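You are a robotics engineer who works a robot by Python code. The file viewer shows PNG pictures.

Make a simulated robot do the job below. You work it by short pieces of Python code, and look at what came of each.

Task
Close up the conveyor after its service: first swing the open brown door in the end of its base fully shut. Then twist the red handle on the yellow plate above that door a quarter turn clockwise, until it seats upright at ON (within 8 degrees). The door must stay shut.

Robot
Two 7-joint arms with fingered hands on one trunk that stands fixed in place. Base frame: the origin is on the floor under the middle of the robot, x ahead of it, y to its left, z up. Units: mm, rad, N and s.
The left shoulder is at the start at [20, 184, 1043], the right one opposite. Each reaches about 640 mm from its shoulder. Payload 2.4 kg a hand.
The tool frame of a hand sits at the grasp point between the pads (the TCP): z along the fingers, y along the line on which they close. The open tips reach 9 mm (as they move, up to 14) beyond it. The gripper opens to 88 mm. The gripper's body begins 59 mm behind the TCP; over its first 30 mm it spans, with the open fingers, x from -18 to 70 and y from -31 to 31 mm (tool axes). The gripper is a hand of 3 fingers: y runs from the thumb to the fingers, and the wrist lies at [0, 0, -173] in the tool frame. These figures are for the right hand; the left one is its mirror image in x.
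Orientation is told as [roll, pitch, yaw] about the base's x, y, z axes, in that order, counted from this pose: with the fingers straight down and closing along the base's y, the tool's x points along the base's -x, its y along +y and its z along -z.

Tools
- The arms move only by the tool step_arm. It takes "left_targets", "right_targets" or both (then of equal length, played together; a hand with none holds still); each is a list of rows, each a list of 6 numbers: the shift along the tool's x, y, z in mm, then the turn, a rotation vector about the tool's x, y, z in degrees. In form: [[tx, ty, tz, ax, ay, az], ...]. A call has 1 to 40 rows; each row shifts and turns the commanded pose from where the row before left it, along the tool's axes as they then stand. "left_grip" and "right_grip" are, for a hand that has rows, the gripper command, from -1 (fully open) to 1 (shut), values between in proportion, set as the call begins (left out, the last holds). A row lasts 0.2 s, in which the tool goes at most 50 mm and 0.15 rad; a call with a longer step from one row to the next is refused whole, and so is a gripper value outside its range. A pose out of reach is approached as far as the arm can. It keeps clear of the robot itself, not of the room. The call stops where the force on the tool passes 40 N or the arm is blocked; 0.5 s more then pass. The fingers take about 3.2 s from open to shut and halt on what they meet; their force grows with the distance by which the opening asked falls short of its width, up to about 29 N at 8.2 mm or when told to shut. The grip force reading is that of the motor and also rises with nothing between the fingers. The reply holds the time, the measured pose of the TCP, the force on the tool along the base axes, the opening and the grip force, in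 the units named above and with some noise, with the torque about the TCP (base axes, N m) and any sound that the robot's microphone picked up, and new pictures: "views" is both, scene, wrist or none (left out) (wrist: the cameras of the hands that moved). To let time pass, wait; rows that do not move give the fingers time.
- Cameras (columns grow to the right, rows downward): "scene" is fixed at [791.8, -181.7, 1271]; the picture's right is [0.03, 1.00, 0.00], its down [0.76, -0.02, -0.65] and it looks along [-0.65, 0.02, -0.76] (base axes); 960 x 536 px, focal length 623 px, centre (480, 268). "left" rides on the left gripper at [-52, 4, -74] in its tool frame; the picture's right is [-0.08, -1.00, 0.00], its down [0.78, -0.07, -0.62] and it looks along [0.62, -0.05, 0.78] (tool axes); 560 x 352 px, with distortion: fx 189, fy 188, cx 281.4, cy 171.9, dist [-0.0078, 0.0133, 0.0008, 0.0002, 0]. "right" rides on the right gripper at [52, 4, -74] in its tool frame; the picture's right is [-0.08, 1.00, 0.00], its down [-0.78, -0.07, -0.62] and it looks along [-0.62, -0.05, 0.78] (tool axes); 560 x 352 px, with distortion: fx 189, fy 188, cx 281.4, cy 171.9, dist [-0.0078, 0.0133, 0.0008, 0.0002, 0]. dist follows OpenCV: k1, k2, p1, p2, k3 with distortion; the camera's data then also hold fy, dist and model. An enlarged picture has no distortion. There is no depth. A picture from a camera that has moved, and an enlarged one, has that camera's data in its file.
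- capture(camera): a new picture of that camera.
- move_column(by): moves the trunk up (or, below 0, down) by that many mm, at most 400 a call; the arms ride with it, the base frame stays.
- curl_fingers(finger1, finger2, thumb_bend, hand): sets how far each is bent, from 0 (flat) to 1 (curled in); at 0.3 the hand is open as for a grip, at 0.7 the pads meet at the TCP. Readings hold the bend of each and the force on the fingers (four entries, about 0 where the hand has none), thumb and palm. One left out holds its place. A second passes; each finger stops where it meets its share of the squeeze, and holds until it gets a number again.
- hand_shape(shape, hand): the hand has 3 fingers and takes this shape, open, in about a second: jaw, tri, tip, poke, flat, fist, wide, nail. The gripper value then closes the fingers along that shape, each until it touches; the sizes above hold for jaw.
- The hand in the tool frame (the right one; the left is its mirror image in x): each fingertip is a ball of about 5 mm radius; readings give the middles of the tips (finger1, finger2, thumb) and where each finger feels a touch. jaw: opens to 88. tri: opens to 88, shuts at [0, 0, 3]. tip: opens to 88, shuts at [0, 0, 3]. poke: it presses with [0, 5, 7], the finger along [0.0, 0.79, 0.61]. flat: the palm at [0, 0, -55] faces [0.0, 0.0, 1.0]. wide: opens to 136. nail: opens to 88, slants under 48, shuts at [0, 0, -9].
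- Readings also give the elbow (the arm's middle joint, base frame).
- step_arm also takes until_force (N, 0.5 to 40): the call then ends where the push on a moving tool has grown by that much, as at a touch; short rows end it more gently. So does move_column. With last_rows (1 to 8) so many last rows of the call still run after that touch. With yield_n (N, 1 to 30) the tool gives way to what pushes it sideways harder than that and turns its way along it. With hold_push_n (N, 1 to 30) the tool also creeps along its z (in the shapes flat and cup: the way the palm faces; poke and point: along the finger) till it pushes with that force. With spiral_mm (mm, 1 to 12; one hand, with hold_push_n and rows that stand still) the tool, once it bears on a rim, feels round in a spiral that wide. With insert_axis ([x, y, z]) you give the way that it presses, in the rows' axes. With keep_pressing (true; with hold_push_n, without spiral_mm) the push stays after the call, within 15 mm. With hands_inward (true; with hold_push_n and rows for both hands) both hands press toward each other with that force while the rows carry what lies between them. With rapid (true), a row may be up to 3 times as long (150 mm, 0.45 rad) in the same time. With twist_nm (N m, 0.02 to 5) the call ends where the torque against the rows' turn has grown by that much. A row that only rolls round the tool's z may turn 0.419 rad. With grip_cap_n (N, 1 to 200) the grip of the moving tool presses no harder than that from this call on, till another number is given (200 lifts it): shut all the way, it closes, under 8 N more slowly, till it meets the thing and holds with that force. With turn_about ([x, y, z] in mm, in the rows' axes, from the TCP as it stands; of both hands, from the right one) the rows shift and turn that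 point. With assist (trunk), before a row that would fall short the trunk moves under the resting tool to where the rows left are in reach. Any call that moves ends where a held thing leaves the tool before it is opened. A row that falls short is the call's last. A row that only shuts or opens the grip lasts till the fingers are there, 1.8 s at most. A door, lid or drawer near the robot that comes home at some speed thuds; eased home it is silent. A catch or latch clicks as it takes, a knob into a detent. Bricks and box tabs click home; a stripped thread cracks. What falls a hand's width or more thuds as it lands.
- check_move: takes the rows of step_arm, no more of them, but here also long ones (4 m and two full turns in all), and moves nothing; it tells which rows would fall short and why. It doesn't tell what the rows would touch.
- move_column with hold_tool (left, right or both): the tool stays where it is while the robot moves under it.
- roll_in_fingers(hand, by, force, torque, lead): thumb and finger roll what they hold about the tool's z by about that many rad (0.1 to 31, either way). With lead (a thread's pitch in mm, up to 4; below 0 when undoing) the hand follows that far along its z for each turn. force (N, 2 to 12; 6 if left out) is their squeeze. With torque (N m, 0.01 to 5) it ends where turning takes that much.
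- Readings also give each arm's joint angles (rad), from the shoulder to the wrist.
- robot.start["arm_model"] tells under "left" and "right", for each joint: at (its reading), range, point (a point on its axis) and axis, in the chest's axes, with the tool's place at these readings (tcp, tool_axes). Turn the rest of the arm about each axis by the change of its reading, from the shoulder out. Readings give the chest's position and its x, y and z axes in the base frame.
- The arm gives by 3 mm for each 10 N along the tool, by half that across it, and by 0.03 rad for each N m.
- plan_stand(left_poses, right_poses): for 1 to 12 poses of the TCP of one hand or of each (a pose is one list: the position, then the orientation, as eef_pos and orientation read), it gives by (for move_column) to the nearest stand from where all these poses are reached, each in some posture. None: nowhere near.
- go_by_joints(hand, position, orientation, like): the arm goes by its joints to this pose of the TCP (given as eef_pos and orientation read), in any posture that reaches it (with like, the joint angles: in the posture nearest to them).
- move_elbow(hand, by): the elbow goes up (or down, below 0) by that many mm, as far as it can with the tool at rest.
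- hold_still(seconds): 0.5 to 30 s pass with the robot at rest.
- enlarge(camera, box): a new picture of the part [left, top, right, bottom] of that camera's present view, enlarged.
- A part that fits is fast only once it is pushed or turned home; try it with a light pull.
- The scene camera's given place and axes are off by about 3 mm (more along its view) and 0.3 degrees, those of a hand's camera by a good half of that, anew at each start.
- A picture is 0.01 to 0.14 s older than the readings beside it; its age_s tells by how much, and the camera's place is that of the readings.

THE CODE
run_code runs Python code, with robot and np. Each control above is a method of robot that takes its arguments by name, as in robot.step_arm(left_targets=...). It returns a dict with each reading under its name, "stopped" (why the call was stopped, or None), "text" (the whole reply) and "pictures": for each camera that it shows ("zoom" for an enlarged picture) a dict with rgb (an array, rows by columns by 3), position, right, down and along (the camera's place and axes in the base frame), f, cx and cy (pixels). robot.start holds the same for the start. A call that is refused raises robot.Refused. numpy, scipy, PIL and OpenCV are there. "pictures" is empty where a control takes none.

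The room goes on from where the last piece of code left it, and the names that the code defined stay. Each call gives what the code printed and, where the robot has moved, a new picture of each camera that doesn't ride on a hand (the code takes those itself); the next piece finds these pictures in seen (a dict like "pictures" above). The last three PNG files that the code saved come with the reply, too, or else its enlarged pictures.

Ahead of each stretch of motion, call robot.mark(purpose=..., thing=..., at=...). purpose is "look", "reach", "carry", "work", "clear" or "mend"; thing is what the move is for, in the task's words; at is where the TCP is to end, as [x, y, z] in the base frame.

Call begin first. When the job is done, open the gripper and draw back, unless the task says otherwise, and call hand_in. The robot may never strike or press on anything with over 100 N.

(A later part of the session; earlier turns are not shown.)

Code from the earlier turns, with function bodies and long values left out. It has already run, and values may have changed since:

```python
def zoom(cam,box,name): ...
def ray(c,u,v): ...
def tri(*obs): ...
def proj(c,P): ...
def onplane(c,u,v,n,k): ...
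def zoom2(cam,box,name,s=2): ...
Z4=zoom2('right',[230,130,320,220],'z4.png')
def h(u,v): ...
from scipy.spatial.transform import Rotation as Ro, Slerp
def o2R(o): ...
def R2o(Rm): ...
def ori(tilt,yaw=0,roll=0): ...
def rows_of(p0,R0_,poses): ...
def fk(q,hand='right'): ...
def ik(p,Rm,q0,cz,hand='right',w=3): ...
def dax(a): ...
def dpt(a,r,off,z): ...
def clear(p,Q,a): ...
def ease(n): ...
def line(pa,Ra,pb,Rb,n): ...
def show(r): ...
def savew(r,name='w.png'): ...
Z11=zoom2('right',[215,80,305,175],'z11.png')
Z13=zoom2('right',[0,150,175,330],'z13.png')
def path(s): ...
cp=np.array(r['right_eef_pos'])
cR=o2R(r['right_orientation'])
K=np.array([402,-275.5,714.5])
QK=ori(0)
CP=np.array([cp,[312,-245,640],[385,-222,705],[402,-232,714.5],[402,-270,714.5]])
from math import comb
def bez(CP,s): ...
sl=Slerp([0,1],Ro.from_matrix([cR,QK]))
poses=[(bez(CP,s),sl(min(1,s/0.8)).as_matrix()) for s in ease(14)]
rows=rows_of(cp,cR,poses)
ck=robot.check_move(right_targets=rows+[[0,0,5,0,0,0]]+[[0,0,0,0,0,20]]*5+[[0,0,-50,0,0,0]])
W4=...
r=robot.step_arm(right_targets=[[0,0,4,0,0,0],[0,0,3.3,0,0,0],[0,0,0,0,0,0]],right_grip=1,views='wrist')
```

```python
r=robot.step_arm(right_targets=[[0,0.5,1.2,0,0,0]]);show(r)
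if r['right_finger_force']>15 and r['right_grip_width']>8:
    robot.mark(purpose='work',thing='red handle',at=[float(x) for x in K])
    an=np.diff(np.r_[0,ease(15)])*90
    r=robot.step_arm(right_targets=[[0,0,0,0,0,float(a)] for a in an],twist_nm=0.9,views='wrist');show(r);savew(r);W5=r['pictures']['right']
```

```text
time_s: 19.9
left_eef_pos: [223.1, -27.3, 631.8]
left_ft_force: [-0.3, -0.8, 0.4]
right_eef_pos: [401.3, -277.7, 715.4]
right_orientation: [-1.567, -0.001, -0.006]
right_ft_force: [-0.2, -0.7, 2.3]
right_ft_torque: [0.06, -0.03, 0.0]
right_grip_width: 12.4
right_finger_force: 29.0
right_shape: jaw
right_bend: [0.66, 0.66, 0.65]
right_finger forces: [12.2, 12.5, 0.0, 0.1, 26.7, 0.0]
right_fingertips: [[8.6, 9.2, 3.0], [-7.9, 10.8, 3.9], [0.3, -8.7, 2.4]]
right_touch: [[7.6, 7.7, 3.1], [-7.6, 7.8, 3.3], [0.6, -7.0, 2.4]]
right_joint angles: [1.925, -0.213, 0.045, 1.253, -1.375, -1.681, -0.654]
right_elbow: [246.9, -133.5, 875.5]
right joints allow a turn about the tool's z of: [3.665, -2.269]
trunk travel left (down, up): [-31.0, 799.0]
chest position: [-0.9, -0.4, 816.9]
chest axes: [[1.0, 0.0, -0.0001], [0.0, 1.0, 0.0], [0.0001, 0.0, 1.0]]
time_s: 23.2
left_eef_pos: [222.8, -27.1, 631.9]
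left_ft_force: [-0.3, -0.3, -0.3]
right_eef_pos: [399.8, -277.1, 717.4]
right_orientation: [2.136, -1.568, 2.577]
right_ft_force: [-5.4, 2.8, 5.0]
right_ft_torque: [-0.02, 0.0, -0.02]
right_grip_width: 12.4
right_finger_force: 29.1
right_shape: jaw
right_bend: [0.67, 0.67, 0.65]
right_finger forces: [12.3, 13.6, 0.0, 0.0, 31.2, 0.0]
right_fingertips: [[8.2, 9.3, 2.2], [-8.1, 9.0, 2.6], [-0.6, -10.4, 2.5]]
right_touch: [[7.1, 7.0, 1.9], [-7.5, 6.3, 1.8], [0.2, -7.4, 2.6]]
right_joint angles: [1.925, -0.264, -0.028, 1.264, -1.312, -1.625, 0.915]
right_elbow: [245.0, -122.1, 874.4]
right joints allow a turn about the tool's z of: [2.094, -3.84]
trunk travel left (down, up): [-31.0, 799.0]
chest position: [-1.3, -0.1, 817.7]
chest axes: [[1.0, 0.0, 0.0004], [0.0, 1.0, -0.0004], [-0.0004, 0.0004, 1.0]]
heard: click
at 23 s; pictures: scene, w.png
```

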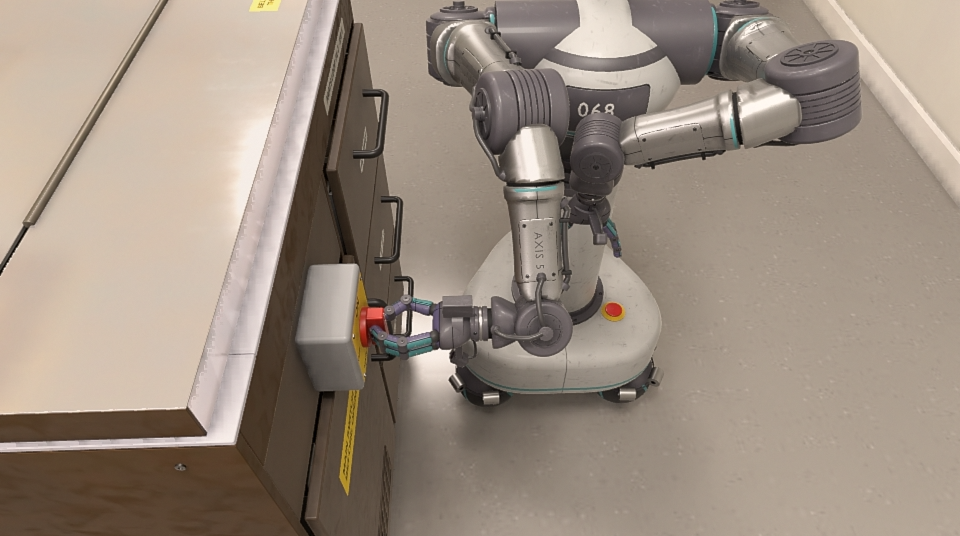

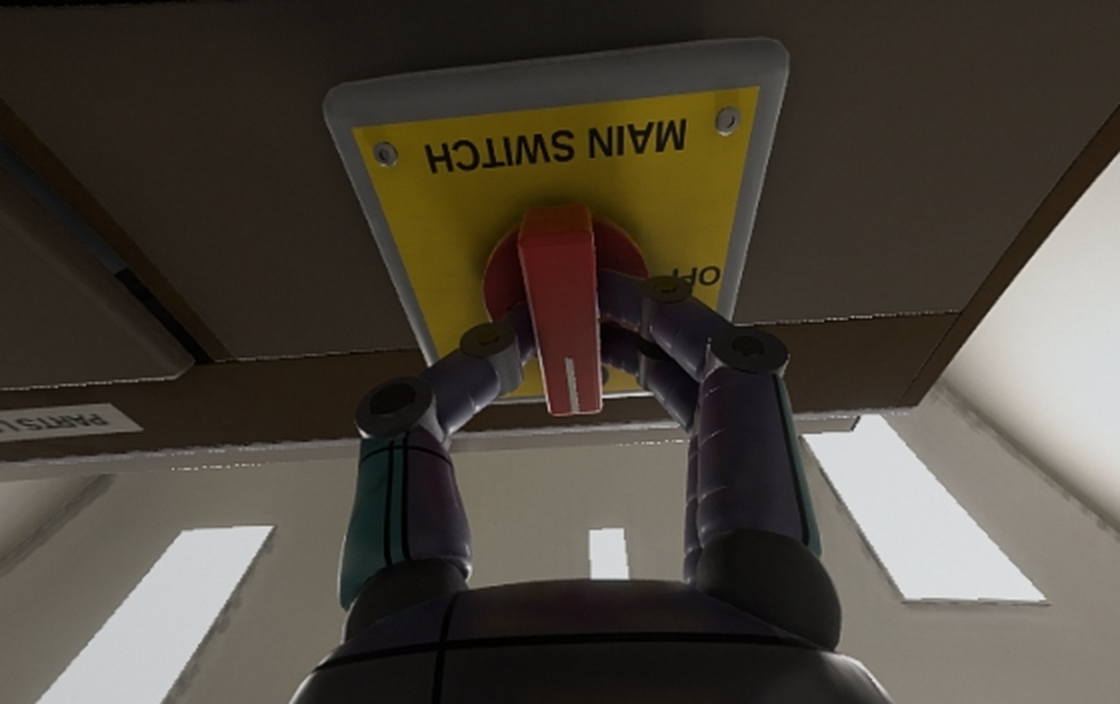

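```python
a_=onplane(W5,*h(556,234),[0,1,0],-269.9);b_=onplane(W5,*h(577,413),[0,1,0],-269.9);print(a_,b_,np.degrees(np.arctan2((b_-a_)[0],(b_-a_)[2])))
cp=np.array(r['right_eef_pos']);cR=o2R(r['right_orientation'])
for back in (75,65,55):
    rows=[[0,0,0,0,0,0]]*3+[[0,0,-float(a),0,0,0] for a in np.diff(np.r_[0,ease(9)])*back]
    ck=robot.check_move(right_targets=rows);print(back,ck['text'])
    if 'every row' in ck['text']:
        robot.mark(purpose='clear',thing='red handle',at=[float(x) for x in cp-cR[:,2]*back])
        r=robot.step_arm(right_targets=rows,right_grip=-1,views='wrist');show(r);savew(r);W6=r['pictures']['right']
        break
Z17=zoom2('scene',[280,380,420,536],'z17.png',1)
Z18=zoom2('scene',[300,220,450,380],'z18.png',1)
```

```text
[ 401.9 -269.9  689.7] [ 402.5 -269.9  738.7] 0.7015459123452545
75 every row is in reach
right fingertips at the last pose, as now bent (base frame): [[410.0, -205.0, 707.0], [410.0, -205.0, 723.0], [391.0, -205.0, 715.0]]
time_s: 28.9
left_eef_pos: [223.2, -27.3, 631.8]
left_ft_force: [0.1, -0.2, 1.1]
right_eef_pos: [400.7, -202.5, 714.3]
right_orientation: [2.48, -1.569, 2.234]
right_ft_force: [-0.8, -0.7, 0.2]
right_ft_torque: [0.02, -0.01, 0.01]
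right_grip_width: 88.1
right_finger_force: 0.0
right_shape: jaw
right_bend: [0.29, 0.3, 0.25]
right_finger forces: [0.0, 0.0, 0.1, 0.0, 0.1, 0.0]
right_fingertips: [[7.9, 49.3, 3.6], [-8.3, 49.6, 3.5], [-0.8, -50.4, 2.8]]
right_joint angles: [1.847, -0.332, 0.18, 1.063, -1.36, -1.881, 0.852]
right_elbow: [242.7, -102.3, 853.9]
right joints allow a turn about the tool's z of: [0.524, -3.84]
trunk travel left (down, up): [-32.0, 798.0]
chest position: [-0.8, -0.4, 817.5]
chest axes: [[1.0, 0.0, -0.0003], [0.0, 1.0, 0.0], [0.0003, 0.0, 1.0]]
at 29 s; pictures: scene, w.png, z17.png, z18.png
```

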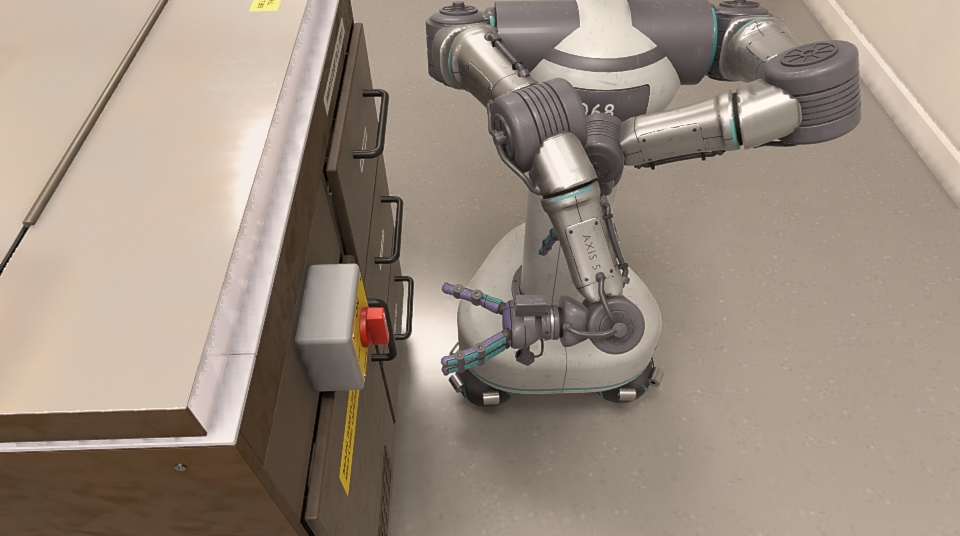

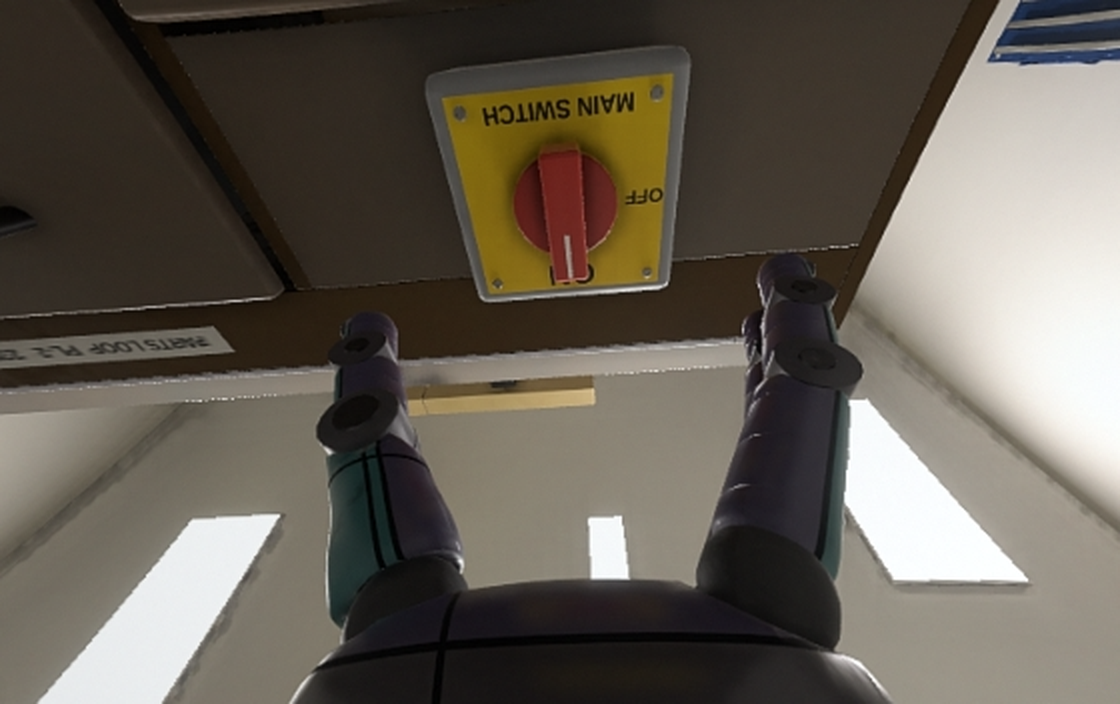

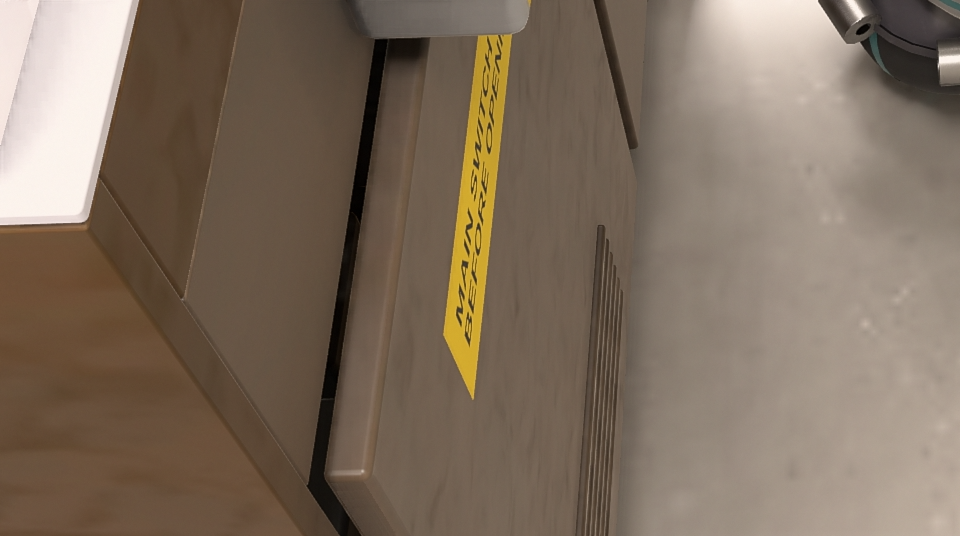

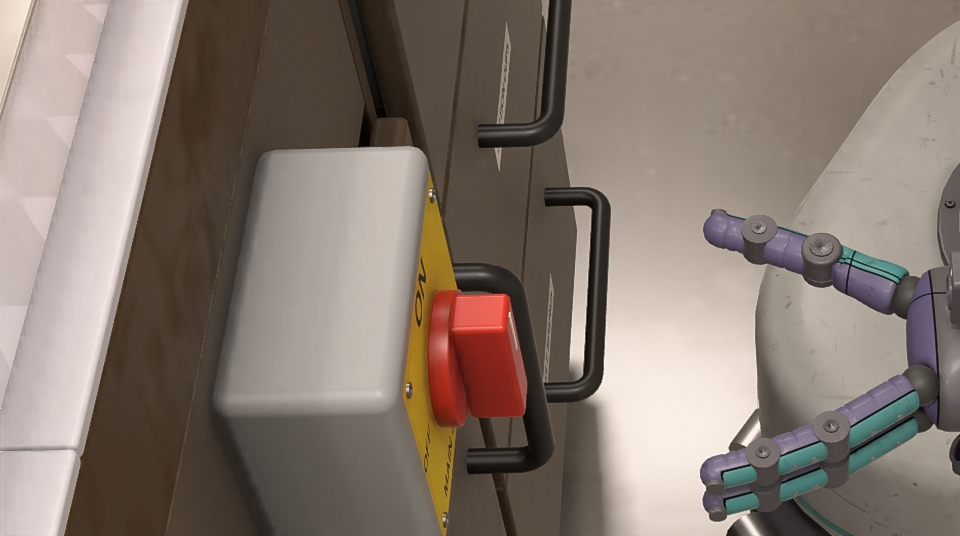

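```python
a_=onplane(W6,*h(559.5,153),[0,1,0],-269.9);b_=onplane(W6,*h(571.5,281),[0,1,0],-269.9);print(a_,b_,np.degrees(np.arctan2((b_-a_)[0],(b_-a_)[2])))
print(onplane(Z17,372,474,[0,0,1],644),onplane(Z18,408,120,[0,0,1],644))
```

```text
[ 401.9 -269.9  690.1] [ 402.4 -269.9  740. ] 0.5740867946578458
[ 575.9 -334.4  644. ] [ 230.6 -335.2  644. ]
at 29 s; pictures: none, as the robot has not moved
```

Request:
hand_in()

```text
Handed in.
```

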